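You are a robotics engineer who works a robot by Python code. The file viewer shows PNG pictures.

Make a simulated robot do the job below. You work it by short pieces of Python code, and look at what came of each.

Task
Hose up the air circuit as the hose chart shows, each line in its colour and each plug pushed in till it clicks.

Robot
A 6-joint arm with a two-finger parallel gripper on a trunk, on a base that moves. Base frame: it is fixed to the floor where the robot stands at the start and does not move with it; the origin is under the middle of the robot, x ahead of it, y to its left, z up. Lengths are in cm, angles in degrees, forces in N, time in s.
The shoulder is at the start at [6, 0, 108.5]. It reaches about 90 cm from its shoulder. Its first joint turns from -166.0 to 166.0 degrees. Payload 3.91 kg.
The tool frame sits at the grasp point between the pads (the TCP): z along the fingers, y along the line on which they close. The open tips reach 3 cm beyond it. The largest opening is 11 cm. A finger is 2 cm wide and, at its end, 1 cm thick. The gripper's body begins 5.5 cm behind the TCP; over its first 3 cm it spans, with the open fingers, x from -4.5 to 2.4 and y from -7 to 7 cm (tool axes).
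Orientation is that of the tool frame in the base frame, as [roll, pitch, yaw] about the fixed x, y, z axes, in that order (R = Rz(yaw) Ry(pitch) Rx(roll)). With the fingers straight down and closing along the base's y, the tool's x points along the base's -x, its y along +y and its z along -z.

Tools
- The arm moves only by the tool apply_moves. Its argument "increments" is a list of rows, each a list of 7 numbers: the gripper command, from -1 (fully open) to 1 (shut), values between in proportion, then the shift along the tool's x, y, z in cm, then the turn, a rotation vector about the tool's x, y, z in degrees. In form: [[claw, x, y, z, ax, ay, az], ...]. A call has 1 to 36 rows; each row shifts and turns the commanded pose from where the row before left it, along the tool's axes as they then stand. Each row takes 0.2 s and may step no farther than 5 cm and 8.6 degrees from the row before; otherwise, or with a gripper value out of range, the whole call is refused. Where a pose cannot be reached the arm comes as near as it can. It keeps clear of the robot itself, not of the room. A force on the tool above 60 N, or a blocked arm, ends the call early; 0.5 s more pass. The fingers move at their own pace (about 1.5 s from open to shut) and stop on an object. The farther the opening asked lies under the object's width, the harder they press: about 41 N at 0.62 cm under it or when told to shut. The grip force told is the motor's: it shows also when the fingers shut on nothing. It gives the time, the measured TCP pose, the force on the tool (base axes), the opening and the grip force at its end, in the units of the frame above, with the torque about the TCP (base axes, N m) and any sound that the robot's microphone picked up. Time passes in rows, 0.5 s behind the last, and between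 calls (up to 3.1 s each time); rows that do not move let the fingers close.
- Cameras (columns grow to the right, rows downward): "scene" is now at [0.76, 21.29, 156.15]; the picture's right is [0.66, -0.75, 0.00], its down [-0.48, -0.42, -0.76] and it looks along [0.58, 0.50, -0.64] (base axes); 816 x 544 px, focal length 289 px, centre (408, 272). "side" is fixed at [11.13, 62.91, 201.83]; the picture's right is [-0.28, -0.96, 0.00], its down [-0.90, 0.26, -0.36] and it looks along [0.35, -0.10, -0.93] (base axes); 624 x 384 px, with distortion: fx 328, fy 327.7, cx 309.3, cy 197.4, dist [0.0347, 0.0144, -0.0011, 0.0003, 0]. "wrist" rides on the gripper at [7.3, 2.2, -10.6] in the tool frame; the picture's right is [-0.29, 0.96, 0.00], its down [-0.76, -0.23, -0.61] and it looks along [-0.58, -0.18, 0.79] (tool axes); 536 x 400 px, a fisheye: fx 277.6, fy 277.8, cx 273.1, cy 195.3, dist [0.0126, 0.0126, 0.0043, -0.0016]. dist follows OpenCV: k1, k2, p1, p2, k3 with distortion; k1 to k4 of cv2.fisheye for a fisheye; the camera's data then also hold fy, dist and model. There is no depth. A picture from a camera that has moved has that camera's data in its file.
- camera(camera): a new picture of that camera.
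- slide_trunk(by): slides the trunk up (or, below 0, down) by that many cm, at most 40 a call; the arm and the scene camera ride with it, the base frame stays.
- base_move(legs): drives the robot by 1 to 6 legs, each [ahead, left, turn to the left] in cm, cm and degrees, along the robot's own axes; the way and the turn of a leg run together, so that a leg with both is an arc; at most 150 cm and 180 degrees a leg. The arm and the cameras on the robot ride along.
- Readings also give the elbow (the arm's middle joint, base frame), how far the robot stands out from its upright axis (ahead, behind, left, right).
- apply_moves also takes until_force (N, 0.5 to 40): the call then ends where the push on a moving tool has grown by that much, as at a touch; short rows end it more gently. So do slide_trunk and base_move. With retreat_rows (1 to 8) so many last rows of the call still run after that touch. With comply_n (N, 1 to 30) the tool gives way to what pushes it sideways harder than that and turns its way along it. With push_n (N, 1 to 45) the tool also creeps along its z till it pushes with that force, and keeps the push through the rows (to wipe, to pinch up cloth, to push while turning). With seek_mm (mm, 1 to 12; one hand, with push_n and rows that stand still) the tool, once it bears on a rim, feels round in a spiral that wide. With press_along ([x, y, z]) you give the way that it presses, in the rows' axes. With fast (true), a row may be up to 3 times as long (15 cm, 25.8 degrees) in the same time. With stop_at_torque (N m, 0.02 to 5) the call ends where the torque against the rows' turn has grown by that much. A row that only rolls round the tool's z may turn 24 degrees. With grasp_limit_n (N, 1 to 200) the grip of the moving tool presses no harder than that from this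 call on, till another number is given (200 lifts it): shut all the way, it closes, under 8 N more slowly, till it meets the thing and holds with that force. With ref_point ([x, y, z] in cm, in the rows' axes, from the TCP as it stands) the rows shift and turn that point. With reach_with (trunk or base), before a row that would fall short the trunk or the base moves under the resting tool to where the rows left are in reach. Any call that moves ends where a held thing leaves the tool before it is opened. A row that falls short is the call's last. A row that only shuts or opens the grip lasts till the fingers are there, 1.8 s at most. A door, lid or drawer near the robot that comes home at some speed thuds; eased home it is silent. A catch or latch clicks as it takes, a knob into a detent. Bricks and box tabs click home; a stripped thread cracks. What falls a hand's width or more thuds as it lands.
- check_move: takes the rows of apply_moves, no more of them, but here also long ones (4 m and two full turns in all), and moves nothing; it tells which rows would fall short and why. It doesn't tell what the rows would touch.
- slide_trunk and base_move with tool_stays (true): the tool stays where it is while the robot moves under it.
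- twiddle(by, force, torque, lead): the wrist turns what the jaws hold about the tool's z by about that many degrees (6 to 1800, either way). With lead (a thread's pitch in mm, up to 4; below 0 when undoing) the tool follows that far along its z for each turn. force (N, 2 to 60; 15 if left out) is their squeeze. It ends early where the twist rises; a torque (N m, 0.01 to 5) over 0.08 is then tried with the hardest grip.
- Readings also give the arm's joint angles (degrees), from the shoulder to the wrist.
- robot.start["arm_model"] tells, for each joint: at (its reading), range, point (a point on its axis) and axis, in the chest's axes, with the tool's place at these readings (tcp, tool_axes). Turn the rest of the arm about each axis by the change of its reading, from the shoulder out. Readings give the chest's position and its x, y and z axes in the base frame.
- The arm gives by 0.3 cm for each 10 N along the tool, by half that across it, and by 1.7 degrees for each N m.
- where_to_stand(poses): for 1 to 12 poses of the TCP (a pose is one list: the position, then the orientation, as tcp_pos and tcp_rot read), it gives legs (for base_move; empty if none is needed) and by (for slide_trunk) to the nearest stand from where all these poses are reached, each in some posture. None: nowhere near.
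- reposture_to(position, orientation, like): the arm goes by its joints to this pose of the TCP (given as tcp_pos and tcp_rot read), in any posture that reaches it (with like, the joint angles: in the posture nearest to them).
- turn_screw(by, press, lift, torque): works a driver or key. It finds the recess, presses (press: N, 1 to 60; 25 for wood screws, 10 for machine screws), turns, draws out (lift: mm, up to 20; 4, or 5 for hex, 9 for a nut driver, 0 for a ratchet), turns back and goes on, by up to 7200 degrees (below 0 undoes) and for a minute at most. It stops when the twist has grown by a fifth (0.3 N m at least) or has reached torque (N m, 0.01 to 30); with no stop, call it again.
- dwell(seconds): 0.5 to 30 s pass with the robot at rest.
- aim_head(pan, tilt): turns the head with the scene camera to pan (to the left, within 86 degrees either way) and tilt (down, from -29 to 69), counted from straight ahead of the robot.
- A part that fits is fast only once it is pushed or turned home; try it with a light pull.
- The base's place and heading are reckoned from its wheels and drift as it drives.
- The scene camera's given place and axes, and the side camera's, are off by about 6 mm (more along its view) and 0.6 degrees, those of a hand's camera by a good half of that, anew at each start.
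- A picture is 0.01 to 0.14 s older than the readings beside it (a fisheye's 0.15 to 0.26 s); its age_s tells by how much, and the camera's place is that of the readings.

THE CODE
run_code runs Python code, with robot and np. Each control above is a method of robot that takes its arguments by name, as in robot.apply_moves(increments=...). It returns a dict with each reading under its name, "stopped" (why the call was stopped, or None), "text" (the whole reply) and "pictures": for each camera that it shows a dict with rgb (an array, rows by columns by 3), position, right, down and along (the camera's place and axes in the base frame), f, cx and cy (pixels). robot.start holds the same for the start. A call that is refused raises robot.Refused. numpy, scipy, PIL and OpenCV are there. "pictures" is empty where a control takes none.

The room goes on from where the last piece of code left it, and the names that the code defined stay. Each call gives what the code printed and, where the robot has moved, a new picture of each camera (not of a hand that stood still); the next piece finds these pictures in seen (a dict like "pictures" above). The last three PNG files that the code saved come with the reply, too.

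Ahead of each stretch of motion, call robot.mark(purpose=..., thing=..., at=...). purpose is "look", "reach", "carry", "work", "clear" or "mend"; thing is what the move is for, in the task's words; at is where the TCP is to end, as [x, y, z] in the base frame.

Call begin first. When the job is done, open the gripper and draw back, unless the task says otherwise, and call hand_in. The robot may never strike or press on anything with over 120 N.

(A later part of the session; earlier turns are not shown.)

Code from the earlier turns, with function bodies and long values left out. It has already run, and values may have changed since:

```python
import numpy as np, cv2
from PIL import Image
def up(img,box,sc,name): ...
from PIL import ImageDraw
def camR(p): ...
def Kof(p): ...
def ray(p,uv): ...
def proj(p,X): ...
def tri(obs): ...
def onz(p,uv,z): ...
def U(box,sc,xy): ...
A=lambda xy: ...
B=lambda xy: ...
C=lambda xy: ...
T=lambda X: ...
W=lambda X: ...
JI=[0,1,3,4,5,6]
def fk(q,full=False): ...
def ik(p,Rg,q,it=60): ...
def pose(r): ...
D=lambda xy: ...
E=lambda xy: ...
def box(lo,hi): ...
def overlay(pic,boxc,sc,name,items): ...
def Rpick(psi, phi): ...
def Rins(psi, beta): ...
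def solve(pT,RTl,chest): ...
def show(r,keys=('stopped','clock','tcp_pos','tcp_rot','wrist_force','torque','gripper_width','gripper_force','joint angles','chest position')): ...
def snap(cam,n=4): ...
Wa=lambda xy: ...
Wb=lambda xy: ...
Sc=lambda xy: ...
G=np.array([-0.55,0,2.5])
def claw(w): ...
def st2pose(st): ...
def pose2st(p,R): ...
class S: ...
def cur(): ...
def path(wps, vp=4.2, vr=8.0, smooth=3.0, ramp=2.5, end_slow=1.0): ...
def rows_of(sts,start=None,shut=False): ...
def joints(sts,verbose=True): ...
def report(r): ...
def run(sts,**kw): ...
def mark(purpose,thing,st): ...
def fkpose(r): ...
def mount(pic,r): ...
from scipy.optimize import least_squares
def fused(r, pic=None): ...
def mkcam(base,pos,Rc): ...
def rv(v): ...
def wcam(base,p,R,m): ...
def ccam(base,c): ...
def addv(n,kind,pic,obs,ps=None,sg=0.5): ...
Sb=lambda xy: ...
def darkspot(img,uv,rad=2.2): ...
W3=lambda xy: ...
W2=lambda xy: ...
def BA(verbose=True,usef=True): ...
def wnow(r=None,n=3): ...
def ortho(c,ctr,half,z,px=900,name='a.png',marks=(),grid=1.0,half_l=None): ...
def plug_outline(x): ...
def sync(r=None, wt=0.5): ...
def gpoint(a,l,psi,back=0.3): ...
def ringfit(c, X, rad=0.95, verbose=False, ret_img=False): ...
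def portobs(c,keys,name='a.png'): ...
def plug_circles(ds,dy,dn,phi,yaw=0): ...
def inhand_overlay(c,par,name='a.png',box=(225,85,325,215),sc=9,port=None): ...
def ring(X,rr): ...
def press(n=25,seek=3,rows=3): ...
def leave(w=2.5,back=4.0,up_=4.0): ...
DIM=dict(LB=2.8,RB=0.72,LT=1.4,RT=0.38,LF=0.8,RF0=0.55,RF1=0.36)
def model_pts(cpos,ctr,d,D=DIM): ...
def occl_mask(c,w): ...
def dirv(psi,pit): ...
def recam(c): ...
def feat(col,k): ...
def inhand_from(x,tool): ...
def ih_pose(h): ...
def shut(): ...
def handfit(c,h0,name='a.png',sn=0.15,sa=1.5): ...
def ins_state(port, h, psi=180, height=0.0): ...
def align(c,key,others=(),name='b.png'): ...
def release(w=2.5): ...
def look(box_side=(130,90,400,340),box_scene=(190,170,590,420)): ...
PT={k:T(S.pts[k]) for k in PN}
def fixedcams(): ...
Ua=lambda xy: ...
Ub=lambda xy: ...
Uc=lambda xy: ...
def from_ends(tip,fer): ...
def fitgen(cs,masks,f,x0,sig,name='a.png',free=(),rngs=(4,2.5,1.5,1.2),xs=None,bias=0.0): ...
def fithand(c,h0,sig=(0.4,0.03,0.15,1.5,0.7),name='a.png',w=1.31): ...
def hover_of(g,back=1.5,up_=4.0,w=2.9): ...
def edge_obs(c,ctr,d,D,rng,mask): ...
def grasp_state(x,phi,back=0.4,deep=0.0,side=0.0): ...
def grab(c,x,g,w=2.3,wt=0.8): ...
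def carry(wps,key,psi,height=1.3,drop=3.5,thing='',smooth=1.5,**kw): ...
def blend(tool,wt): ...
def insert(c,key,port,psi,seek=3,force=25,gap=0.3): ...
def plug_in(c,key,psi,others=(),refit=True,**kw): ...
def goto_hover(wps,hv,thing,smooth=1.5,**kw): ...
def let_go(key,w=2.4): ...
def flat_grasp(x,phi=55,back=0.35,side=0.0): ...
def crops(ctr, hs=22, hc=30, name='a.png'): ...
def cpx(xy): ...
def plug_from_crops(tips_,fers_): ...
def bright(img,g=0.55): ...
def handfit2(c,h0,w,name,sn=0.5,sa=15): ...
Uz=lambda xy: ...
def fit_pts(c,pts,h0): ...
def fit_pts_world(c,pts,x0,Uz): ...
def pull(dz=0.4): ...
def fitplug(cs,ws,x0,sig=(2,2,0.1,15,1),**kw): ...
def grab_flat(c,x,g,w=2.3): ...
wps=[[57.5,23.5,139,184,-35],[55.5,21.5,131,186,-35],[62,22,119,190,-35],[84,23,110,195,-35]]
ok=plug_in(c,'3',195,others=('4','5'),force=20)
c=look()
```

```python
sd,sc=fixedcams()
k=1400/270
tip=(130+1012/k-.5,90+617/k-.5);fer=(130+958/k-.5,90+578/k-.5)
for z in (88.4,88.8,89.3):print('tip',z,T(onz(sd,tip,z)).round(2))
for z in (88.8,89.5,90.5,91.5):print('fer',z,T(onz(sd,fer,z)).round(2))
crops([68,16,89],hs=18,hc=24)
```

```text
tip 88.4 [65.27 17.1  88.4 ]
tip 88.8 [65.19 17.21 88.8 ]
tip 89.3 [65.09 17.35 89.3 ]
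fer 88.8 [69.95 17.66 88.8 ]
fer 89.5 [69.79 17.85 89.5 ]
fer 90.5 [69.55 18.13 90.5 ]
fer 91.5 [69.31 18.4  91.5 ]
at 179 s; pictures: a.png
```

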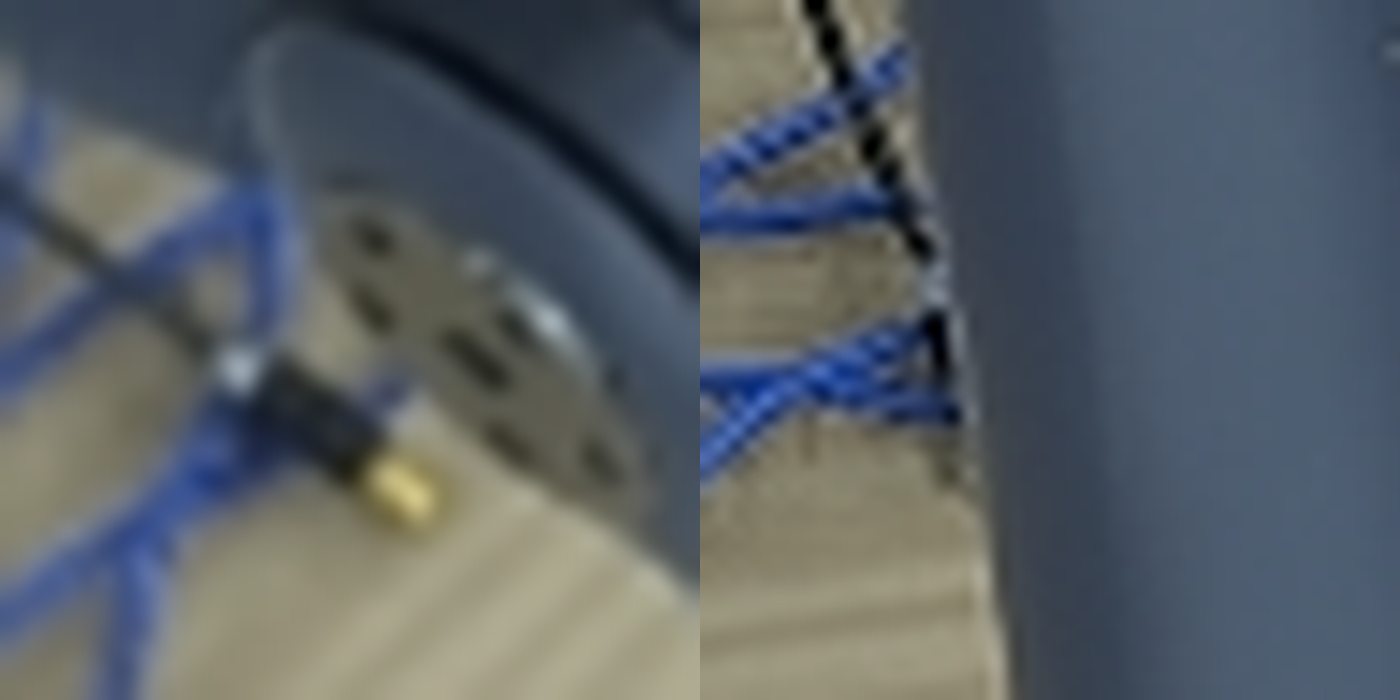

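```python
let_go('3',2.3)
x0=[67.8,17.6,89.6,190,-15]
g=grasp_state(x0,40,back=0.4,deep=0.2);hv=hover_of(g,2.0,4.2,w=2.6)
r=goto_hover([leave(2.3,4,3),[90,21,107,195,-22,2.6],[78,18,103,192,14,2.6]],hv,'far plug of the black hose from VALVES 3')
c=look();S.c=c
crops([68,17,89],hs=18,hc=24,name='d.png')
```

```text
t 180.1 stop None | meas [101.47  26.5   97.98 194.69 -37.5 ] d [-0.04 -0.21 -0.44  0.09  0.6 ] | F [-0.4 -0.3  0.1] Tq [0.02 0.01 0.01] w 2.33 0.1 | q [1.1, 56.6, 0.0, 54.7, 16.1, 33.0, -24.9] chest z 108.51
   + mean force [0.23, 0.42, -0.39]
   + joints allow a turn about the tool's z of [200.0, -140.0]
n 14 qend [  3.  56.  65.  -8.  98. -10.] min [  1.  39.  55.  -8.  32. -27.] max [  5.  57.  65.  17.  98. -10.] maxstep [ 1.  5.  5.  3. 10.  2.] err 0.01
t 183.2 stop None | meas [ 70.28  18.19  93.53 189.96  39.5 ] d [ 0.08  0.17 -0.18 -0.04 -0.5 ] | F [ 0.3 -0.3 -0.1] Tq [-0.04  0.    0.03] w 2.63 0.1 | q [3.4, 55.7, 0.0, 65.2, -7.6, 97.8, -10.2] chest z 108.51
   + joints allow a turn about the tool's z of [180.0, -160.0]
at 183 s; pictures: scene, wrist, side, b.png, c.png, d.png
```

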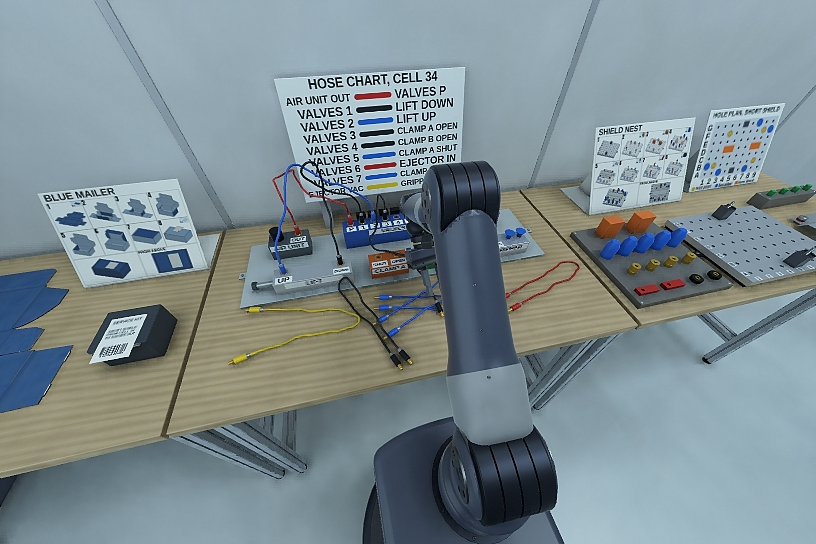

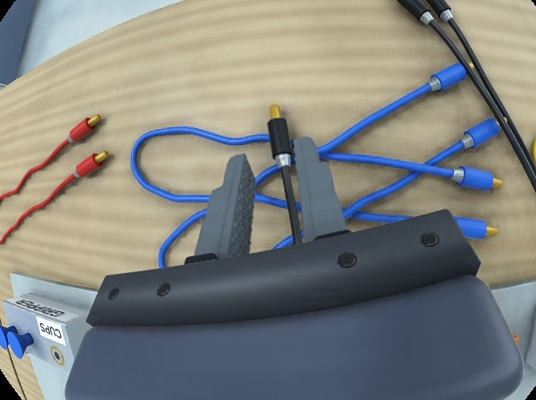

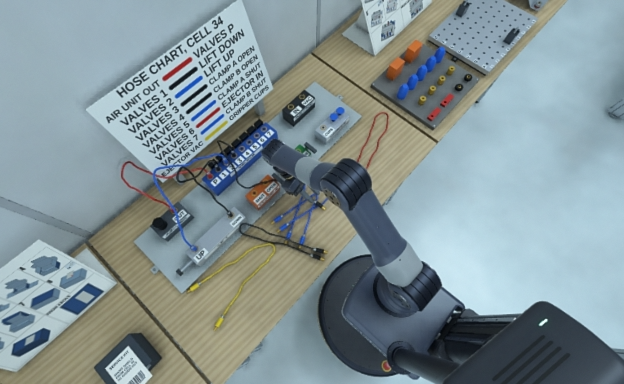

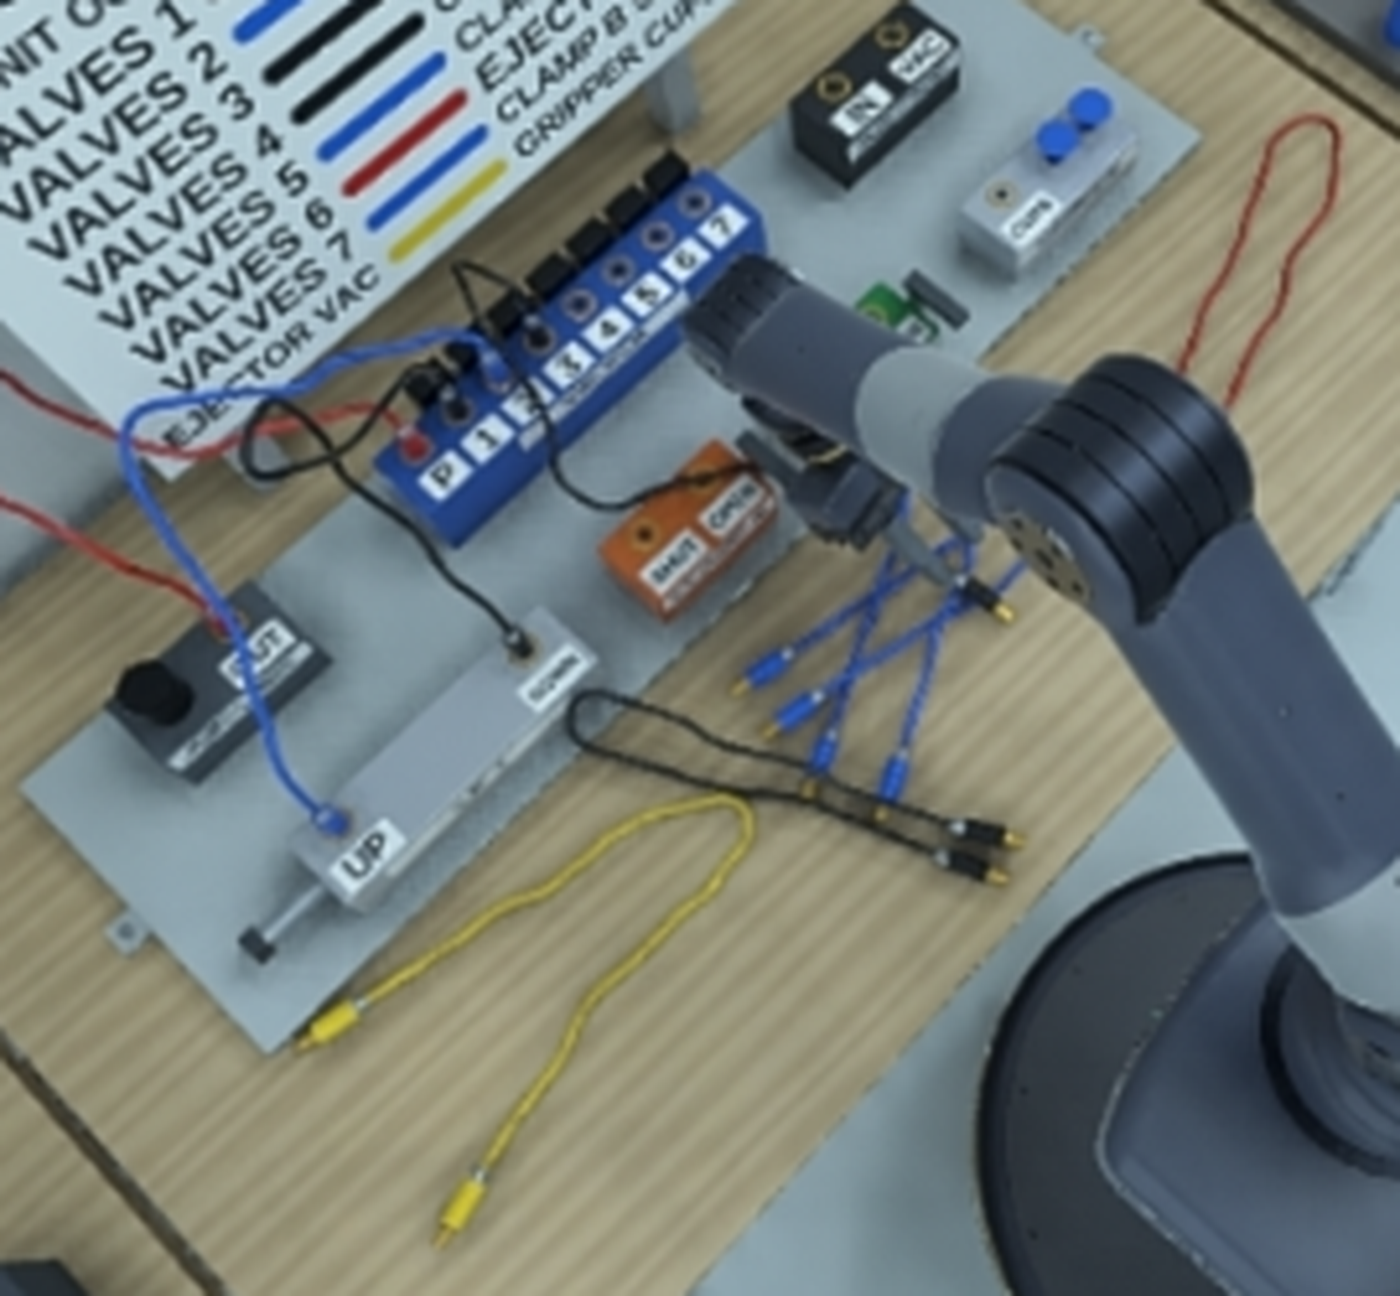

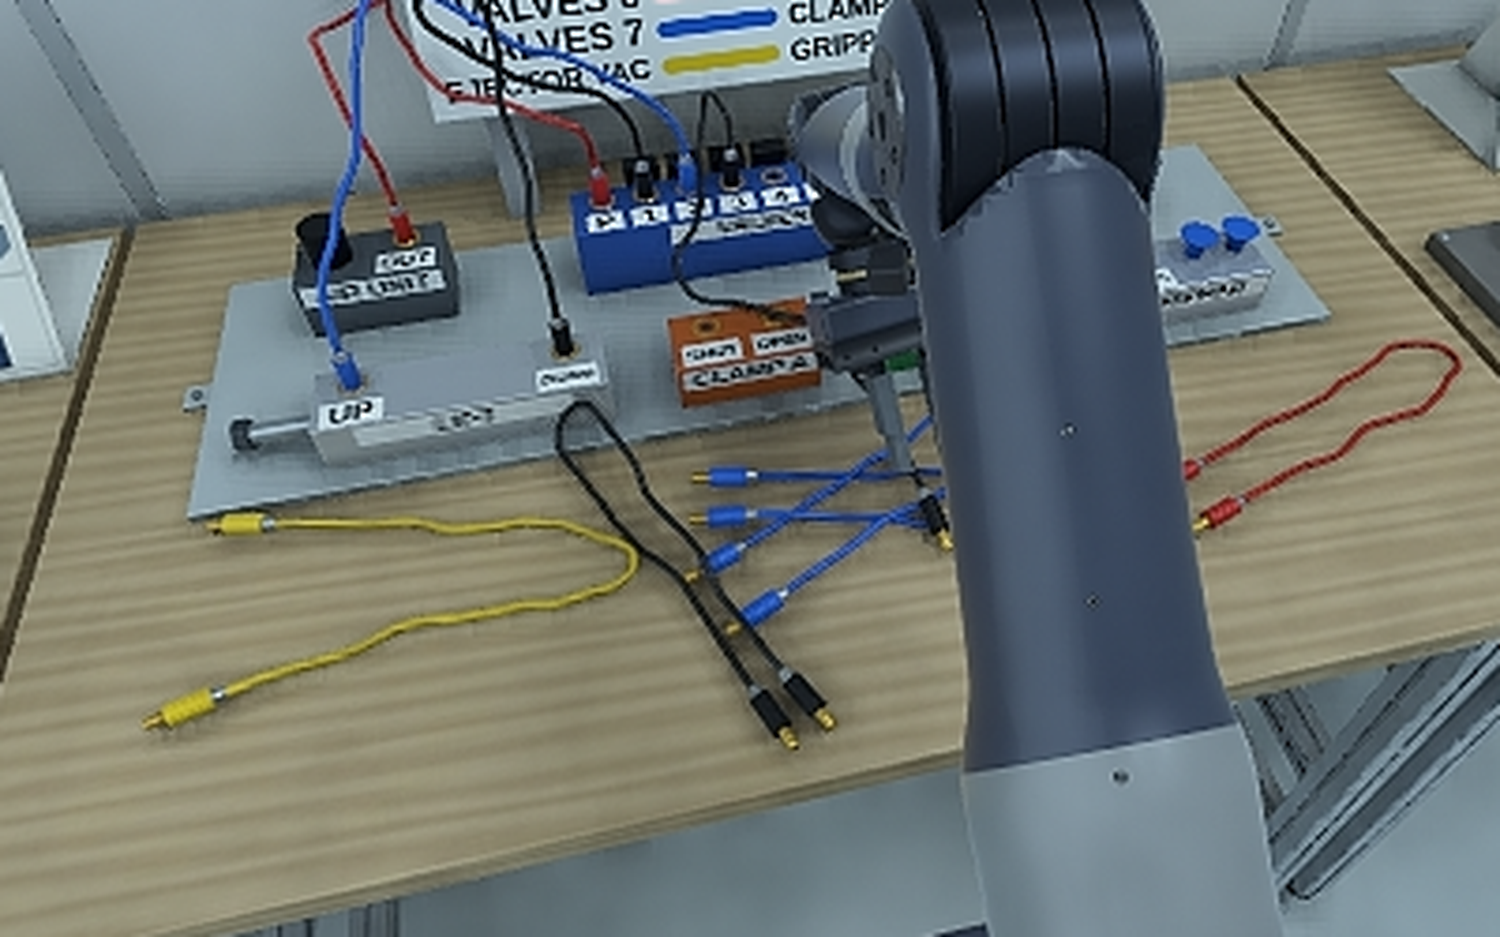

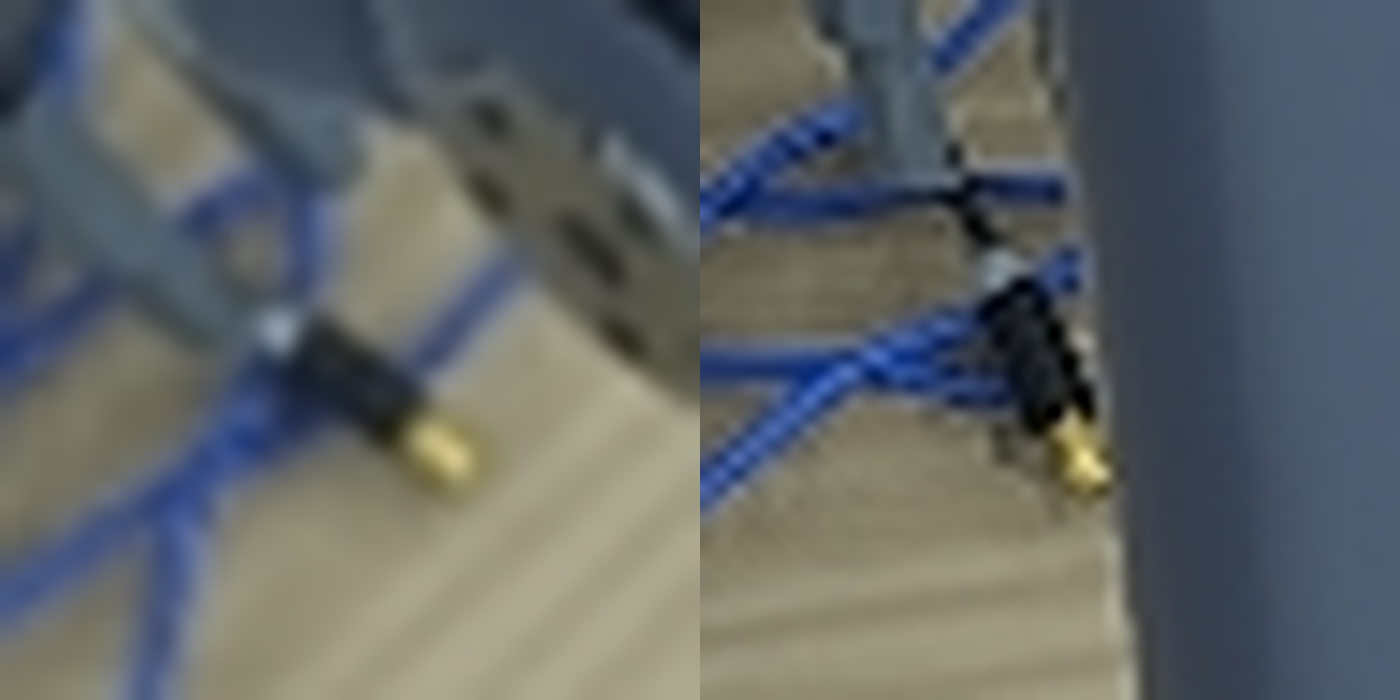

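```python
print(DIM)
x0=plug_from_crops([(478,485),(1097,495)],[(278,330),(997,268)])
S.col='black'
x=fitplug([c],[2.63],x0=list(x0),sig=(1,1,0.3,10,5),name='a.png')
up(c['rgb'],(220,80,350,210),8,'b.png')
```

```text
{'LB': 2.77, 'RB': 0.678, 'LT': 1.5, 'RT': 0.35, 'LF': 0.81, 'RF0': 0.55, 'RF1': 0.36}
[ 67.35  17.76  89.76 188.38 -15.62] len 4.75 [0.07 0.07 0.04 0.04]
fit [ 67.546  17.748  89.415 187.349 -10.741   0.   ] +- [0.045 0.029 0.163 0.389 0.955 0.001] pts [61]
at 183 s; pictures: a.png, b.png
```

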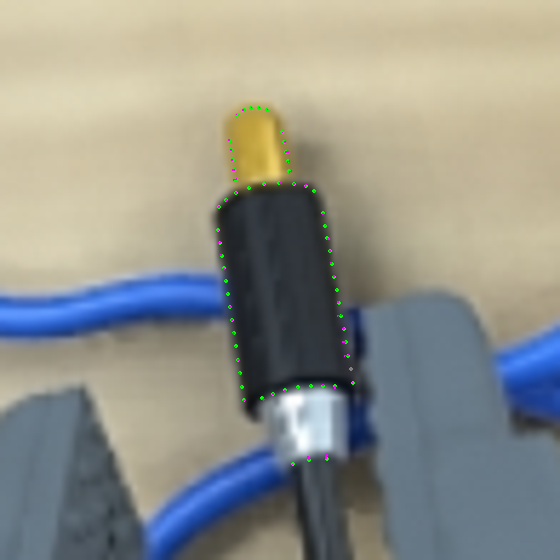

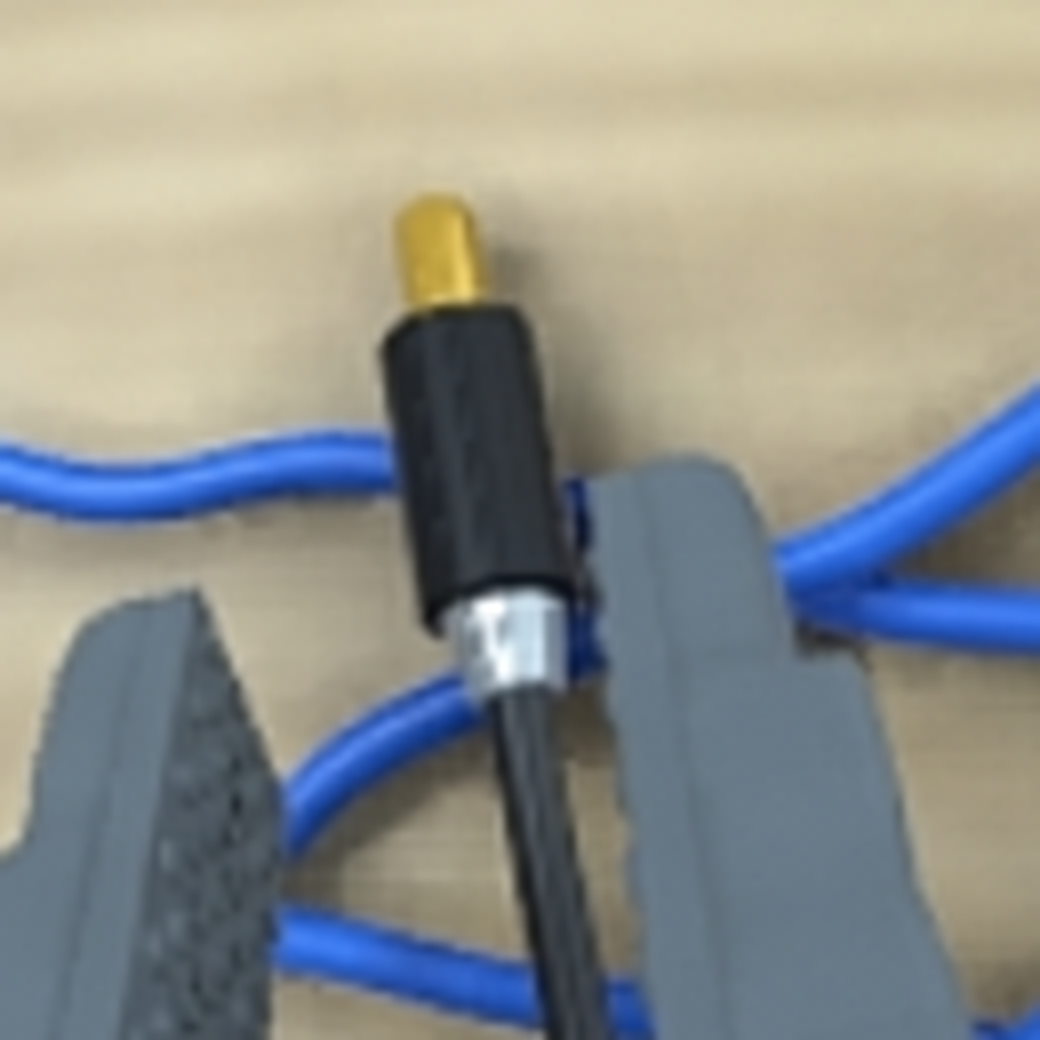

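```python
x=fitplug([c],[2.63],x0=[67.5,17.75,89.55,187.5,-13],sig=(1,1,0.12,10,2),name=None)
def grab_soft(c,x,g,w=2.3,uf=3):
    blend(c['tool'],0.8);st=cur();g=list(g);g[3]+=360*round((st[3]-g[3])/360)
    zt=T(st2pose(g)[1][:,2]);v=np.array([0,0,1.])-0.5*zt;v/=np.linalg.norm(v)
    run(path([list(np.array(g[:3])+2.3*v)+[g[3],g[4],w],[g[0],g[1],g[2]+0.8,g[3],g[4],w]],smooth=0.5))
    r=run([[g[0],g[1],g[2]+d,g[3],g[4],w] for d in (0.55,0.3,0.12,0)],until_force=uf);t1=fused(r);S.cmd=t1
    r=shut();t2=fused(r);S.cmd=((t1[0]+t2[0])/2,t2[1])
    S.h=inhand_from(x,S.cmd);print('h geom',S.h.round(2));return r
g=grasp_state(x,43,back=0.35,deep=0.25);print(np.round(g,2))
r=grab_soft(c,x,g,w=2.2)
c=wnow();S.h=handfit(c,S.h,name='a.png');up(c['rgb'],(180,60,380,260),5,'b.png')
```

```text
fit [ 67.57   17.762  89.497 187.405 -11.163  -0.   ] +- [0.028 0.019 0.1   0.372 0.699 0.001] pts [60]
[ 67.96  17.81  89.32 187.4   43.  ]
t 184.3 stop None | meas [ 68.07  17.84  90.32 187.56  42.8 ] d [ 0.11  0.03  0.2   0.15 -0.2 ] | F [-0.3 -0.1  0.4] Tq [0.   0.04 0.  ] w 2.2 0.1 | q [4.3, 58.5, 0.0, 68.1, -6.9, 95.5, -8.5] chest z 108.5
   + joints allow a turn about the tool's z of [180.0, -160.0]
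t 185.4 stop None | meas [ 68.    17.85  89.48 187.56  42.8 ] d [ 0.04  0.04  0.16  0.15 -0.2 ] | F [-0.2 -0.7 -0.3] Tq [-0.01  0.02 -0.02] w 2.2 0.1 | q [4.4, 59.4, 0.0, 68.1, -6.9, 94.8, -8.5] chest z 108.5
   + joints allow a turn about the tool's z of [180.0, -160.0]
t 186.2 stop None | meas [ 67.98  17.8   89.51 187.63  42.8 ] d [-0.02 -0.05  0.03  0.07 -0.  ] | F [ 0.9 -0.4  0.1] Tq [-0.03 -0.01  0.02] w 1.32 41.0 | q [4.4, 59.3, 0.0, 68.1, -7.0, 94.8, -8.5] chest z 108.5
   + mean force [0.0, -0.02, 0.05]
   + joints allow a turn about the tool's z of [180.0, -160.0]
h geom [ 0.42  0.    0.08 53.96  0.  ]
fit [ 0.42  -0.029 -0.061 53.496 -0.068  0.   ] +- [0.4   0.013 0.077 1.283 0.218 0.088] pts [22]
at 186 s; pictures: scene, wrist, side, a.png, b.png
```

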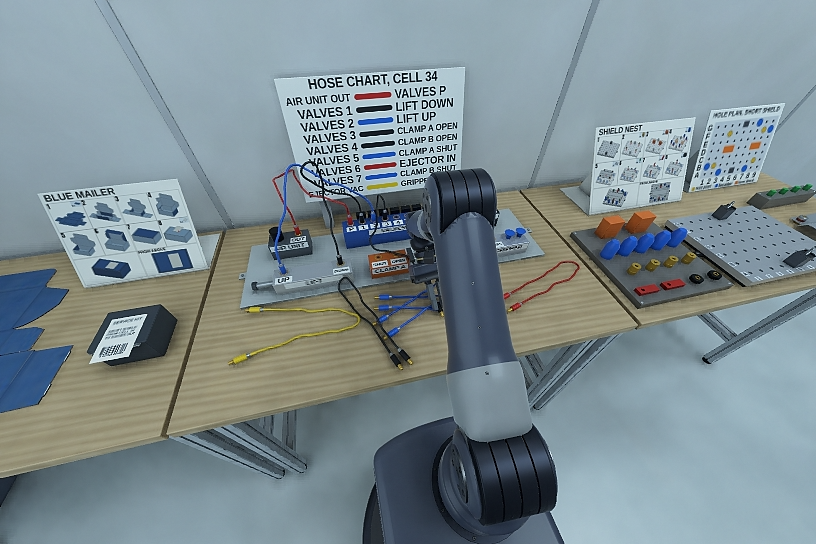

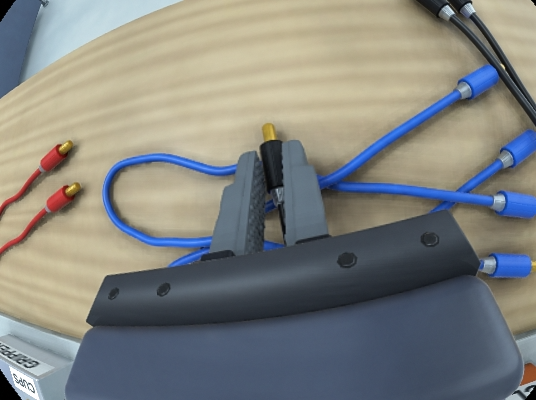

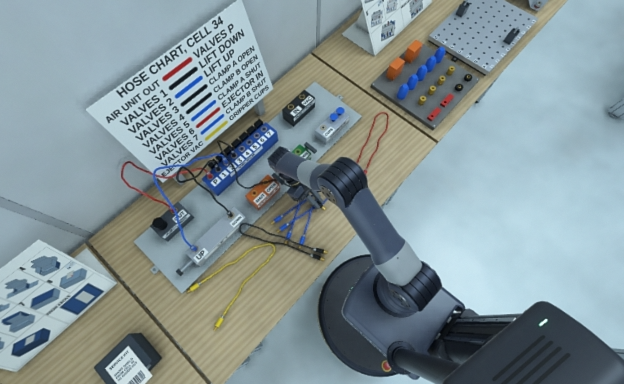

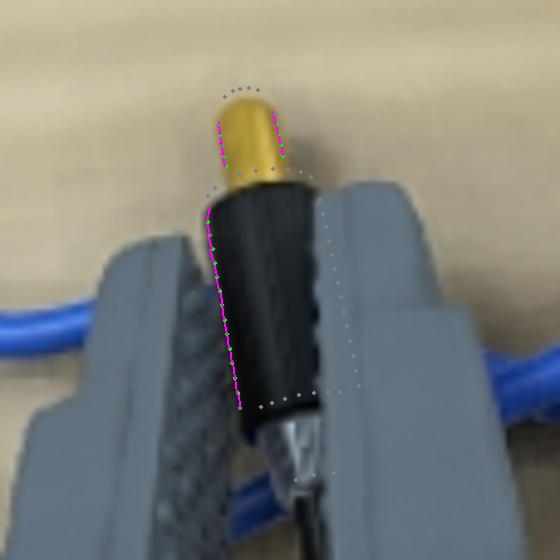

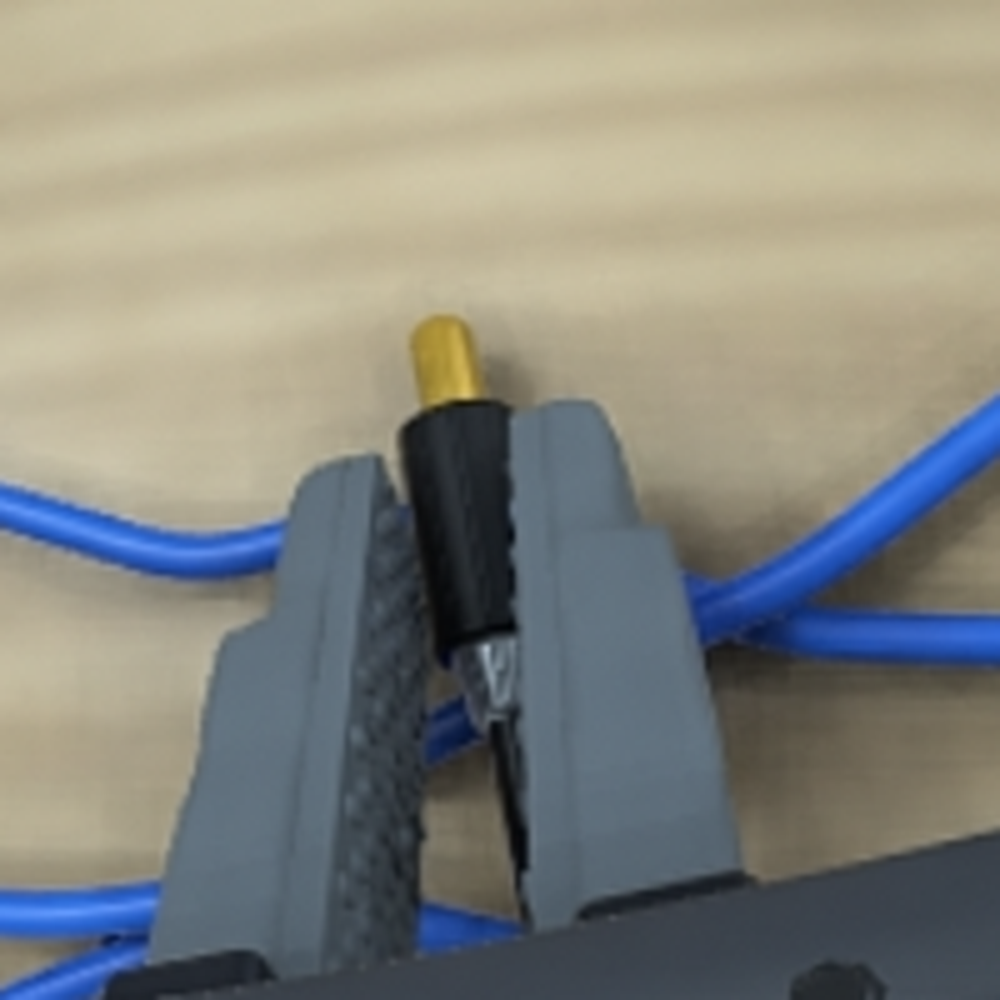

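```python
for h0 in ([0.22,0,0.1,54,0],[0.3,0,0.3,54,0]):
    h=handfit(c,h0,name='a.png')
```

```text
fit [ 0.217 -0.021 -0.03  53.215 -0.039  0.044] +- [0.034 0.012 0.072 0.615 0.201 0.084] pts [41]
fit [ 0.198 -0.016  0.012 53.457 -0.02   0.031] +- [0.035 0.012 0.073 0.616 0.201 0.083] pts [41]
at 186 s; pictures: a.png
```

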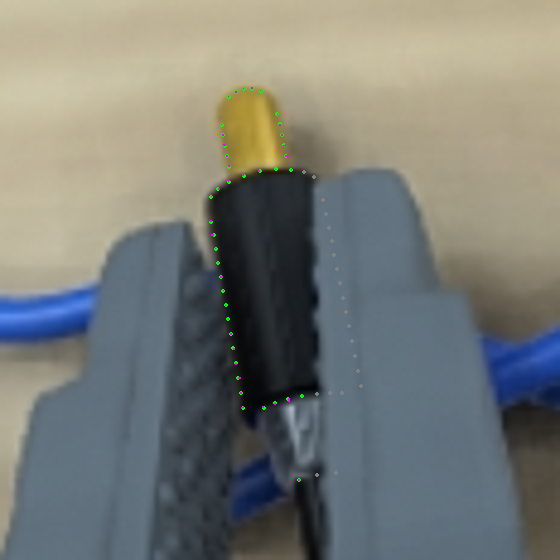

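```python
S.h=h
r=carry([[68.5,18.3,95,188,40],[73,21,103,192,5],[82,24.5,103.5,197,-28]],'AO',198,drop=3,thing='black hose plug',smooth=1.8)
c=look()
```

```text
n 14 qend [  3.  37.  90.  34.  21. -48.] min [  3.  28.  68.  -7.  21. -48.] max [ 4. 59. 90. 34. 97. -8.] maxstep [ 0.  6.  3. 10. 10. 10.] err 0.0
t 189.4 stop None | meas [ 86.64  25.77  98.14 197.69 -36.7 ] d [ 0.05  0.02  0.05 -0.31 -0.16] | F [-0.3  0.3 -0.6] Tq [-0.01  0.05  0.  ] w 1.32 41.1 | q [2.8, 37.5, 0.0, 90.0, 33.9, 20.7, -47.6] chest z 108.5
   + joints allow a turn about the tool's z of [220.0, -120.0]
at 189 s; pictures: scene, wrist, side, a.png, b.png, c.png
```

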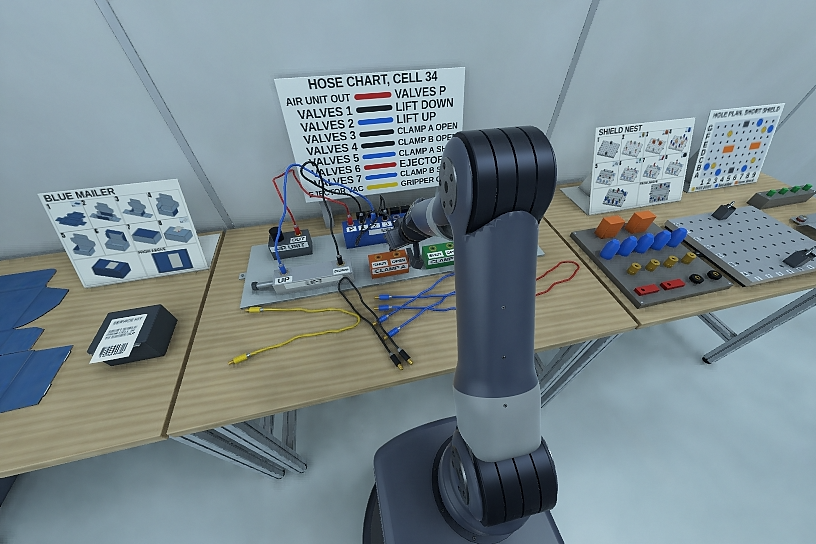

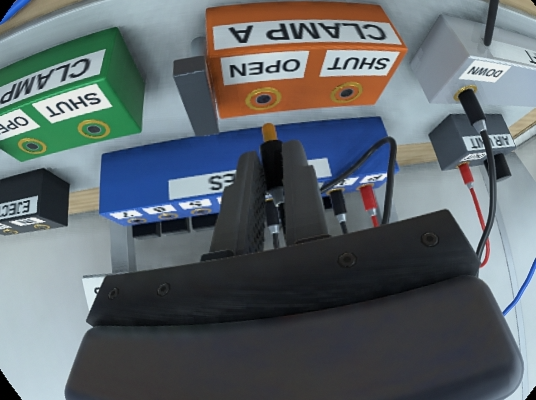

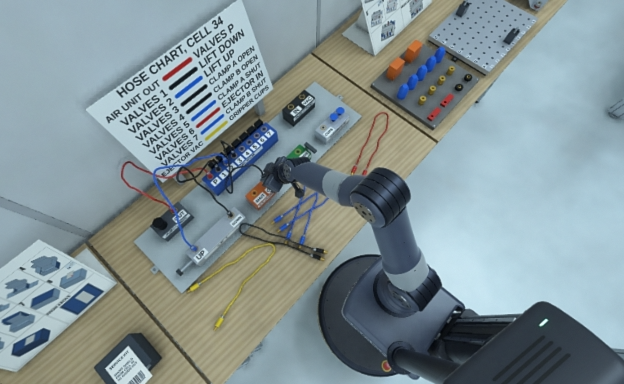

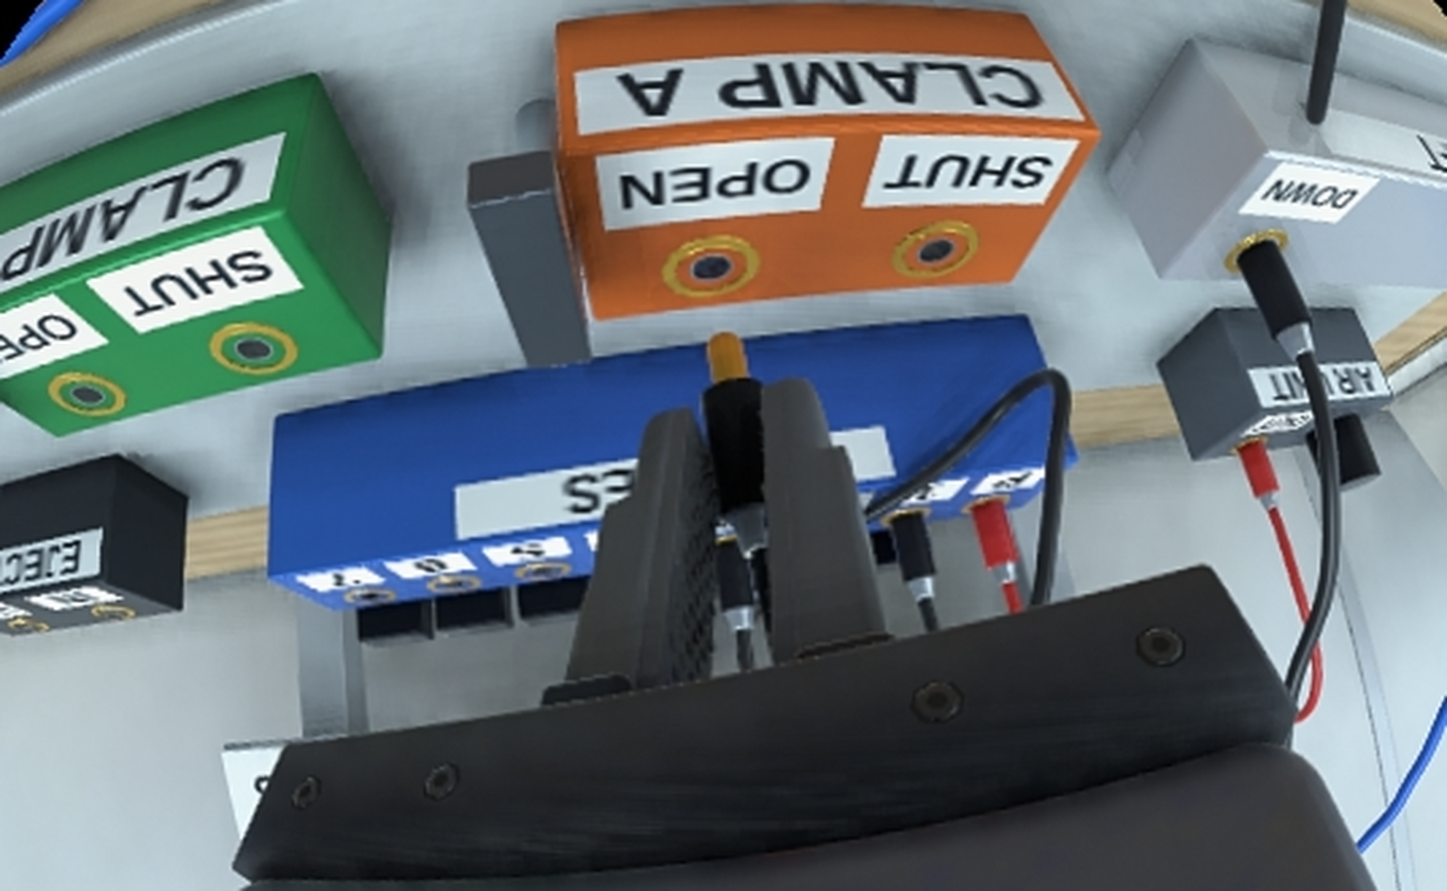

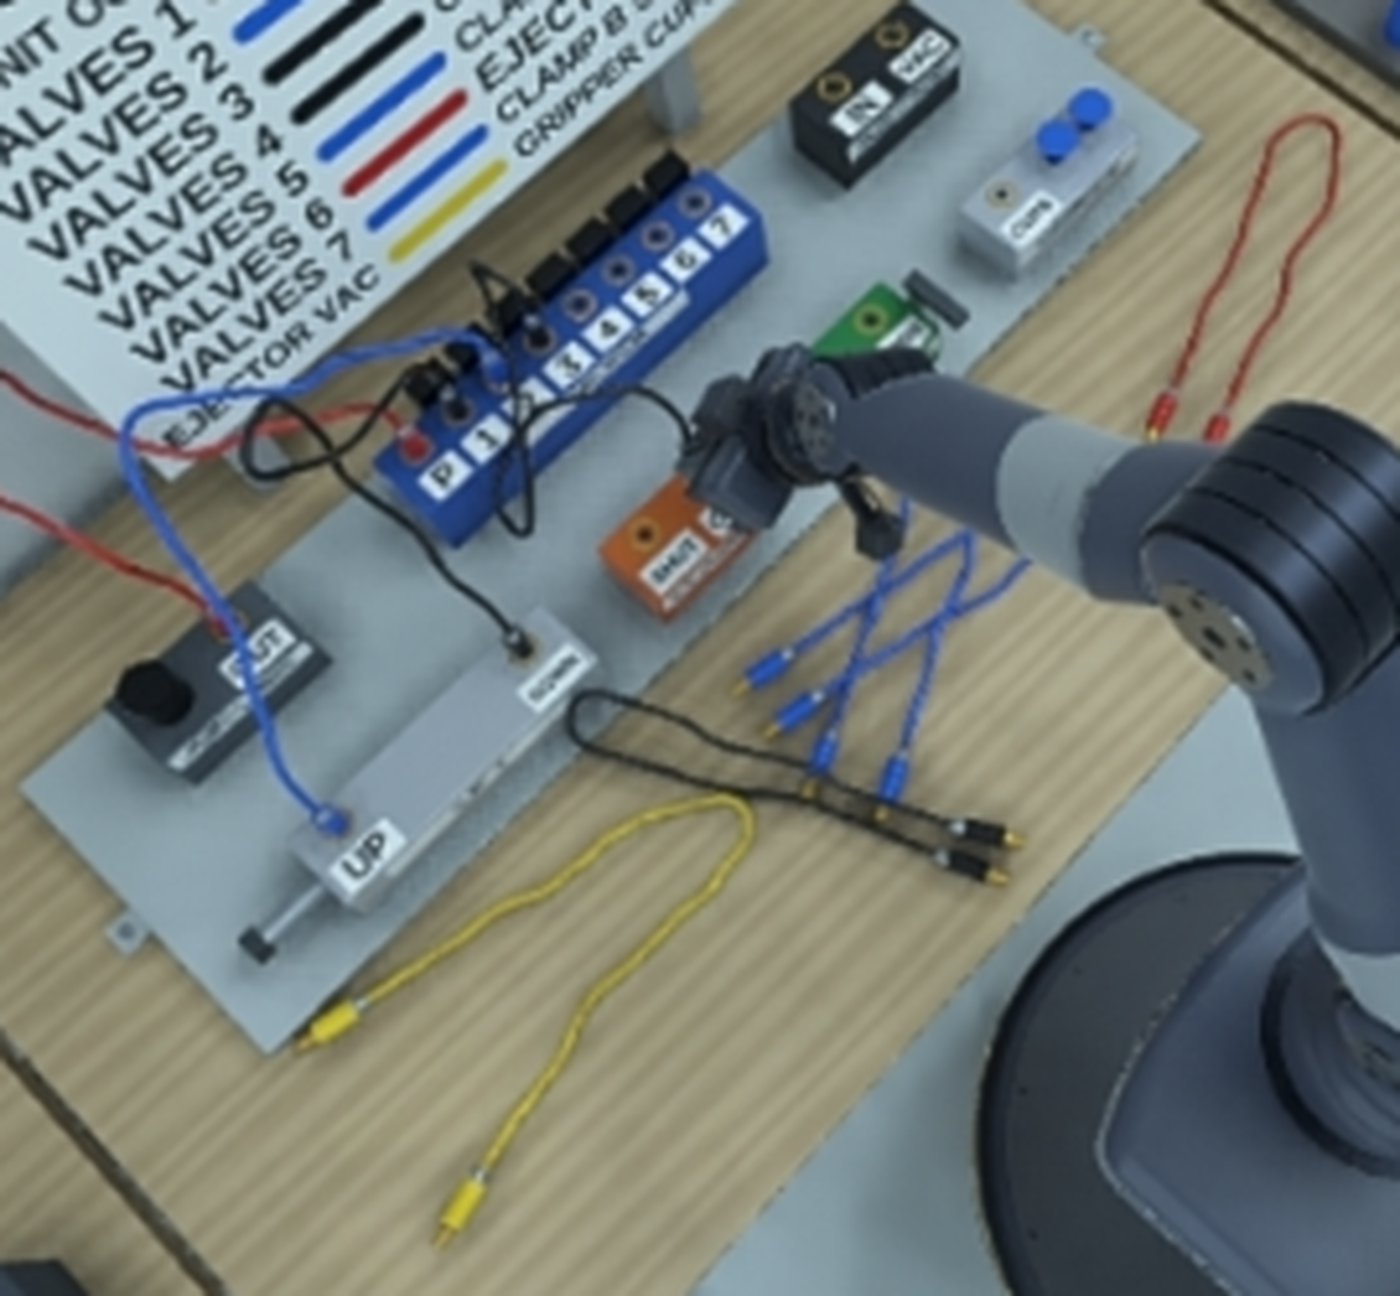

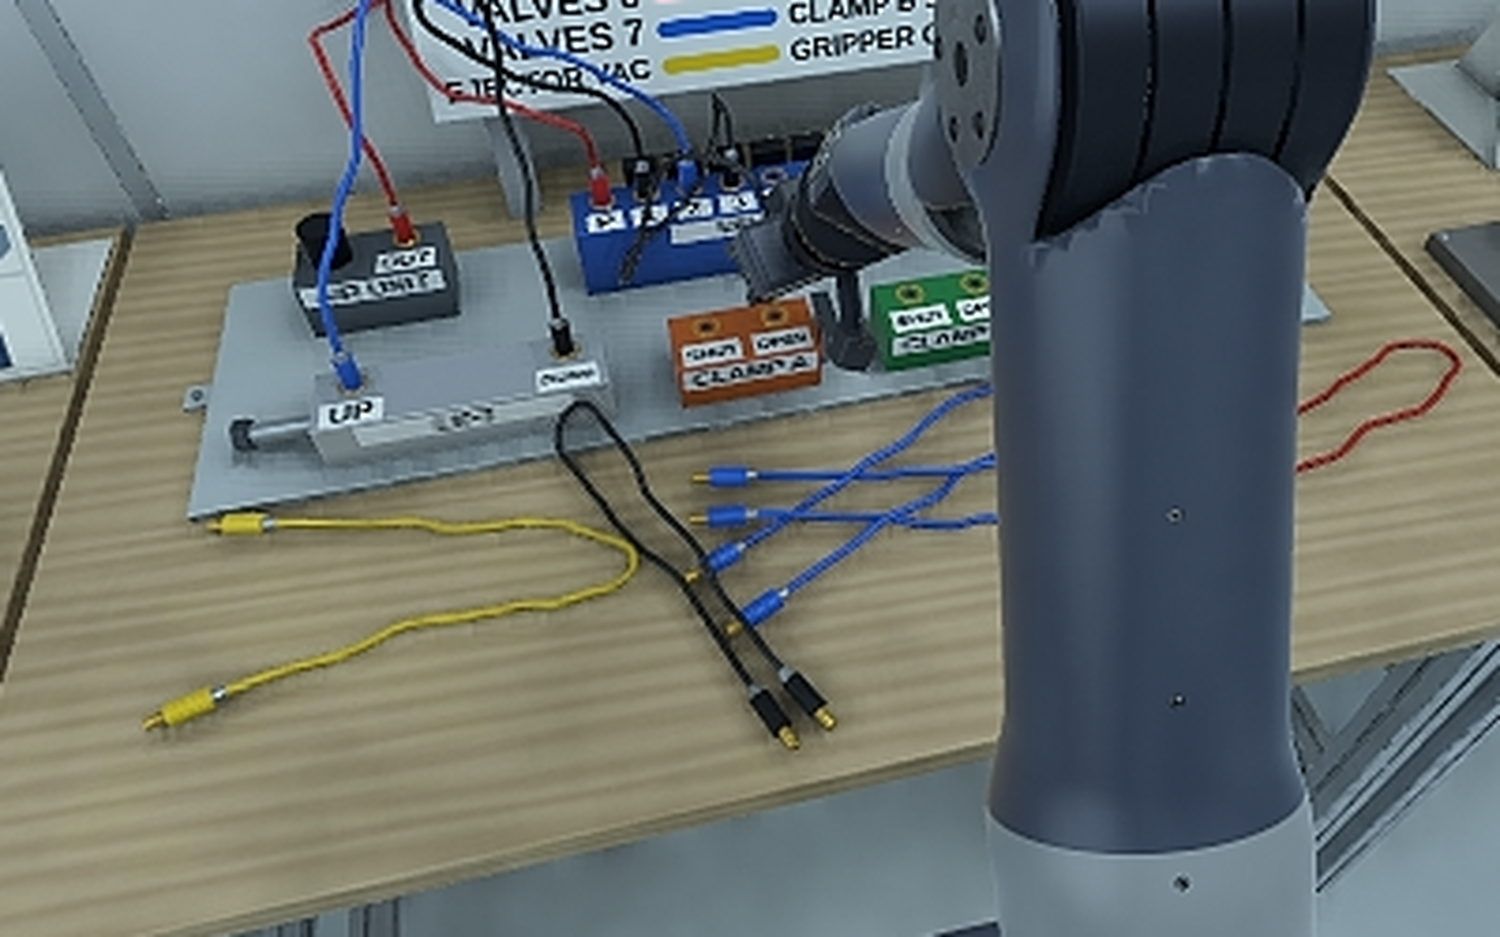

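```python
def align_dark(c,key,others=(),rad=7):
    keys=[key]+list(others);X=np.array([S.pts[k] for k in keys]);p0=proj(c,X)
    uv=np.array([darkspot(c['rgb'],q,rad) for q in p0]);print('pred',p0.round(1).tolist(),'obs',uv.round(1).tolist())
    def res(d):return np.r_[d/0.1,((proj(c,X+d)-uv)/np.array([0.3]+[0.9]*len(others))[:,None]).ravel()]
    d=least_squares(res,np.zeros(3),loss='soft_l1').x;print('port shift',T(d).round(2));return T(X[0]+d),uv
port,uv=align_dark(c,'AO',('AS',))
print(port,PT['AO'])
S.h=handfit(c,S.h,name='a.png',sn=0.06,sa=0.6)
im=Image.fromarray(c['rgb']).crop((230,70,370,140)).resize((1400,700),Image.BICUBIC);d=ImageDraw.Draw(im)
for q in uv:
    q=(q-[230,70]+.5)*10;d.ellipse([q[0]-4,q[1]-4,q[0]+4,q[1]+4],fill='lime')
im.save('b.png')
```

```text
pred [[262.3, 104.6], [346.5, 97.6]] obs [[263.2, 99.0], [346.3, 92.7]]
port shift [-0.1   0.1  -0.35]
[86.47891123 25.83074262 93.363853  ] [86.57761624 25.72613712 93.71417637]
fit [ 0.22  -0.023 -0.036 53.869  0.032  0.023] +- [0.025 0.01  0.047 0.436 0.226 0.09 ] pts [41]
at 189 s; pictures: a.png, b.png
```

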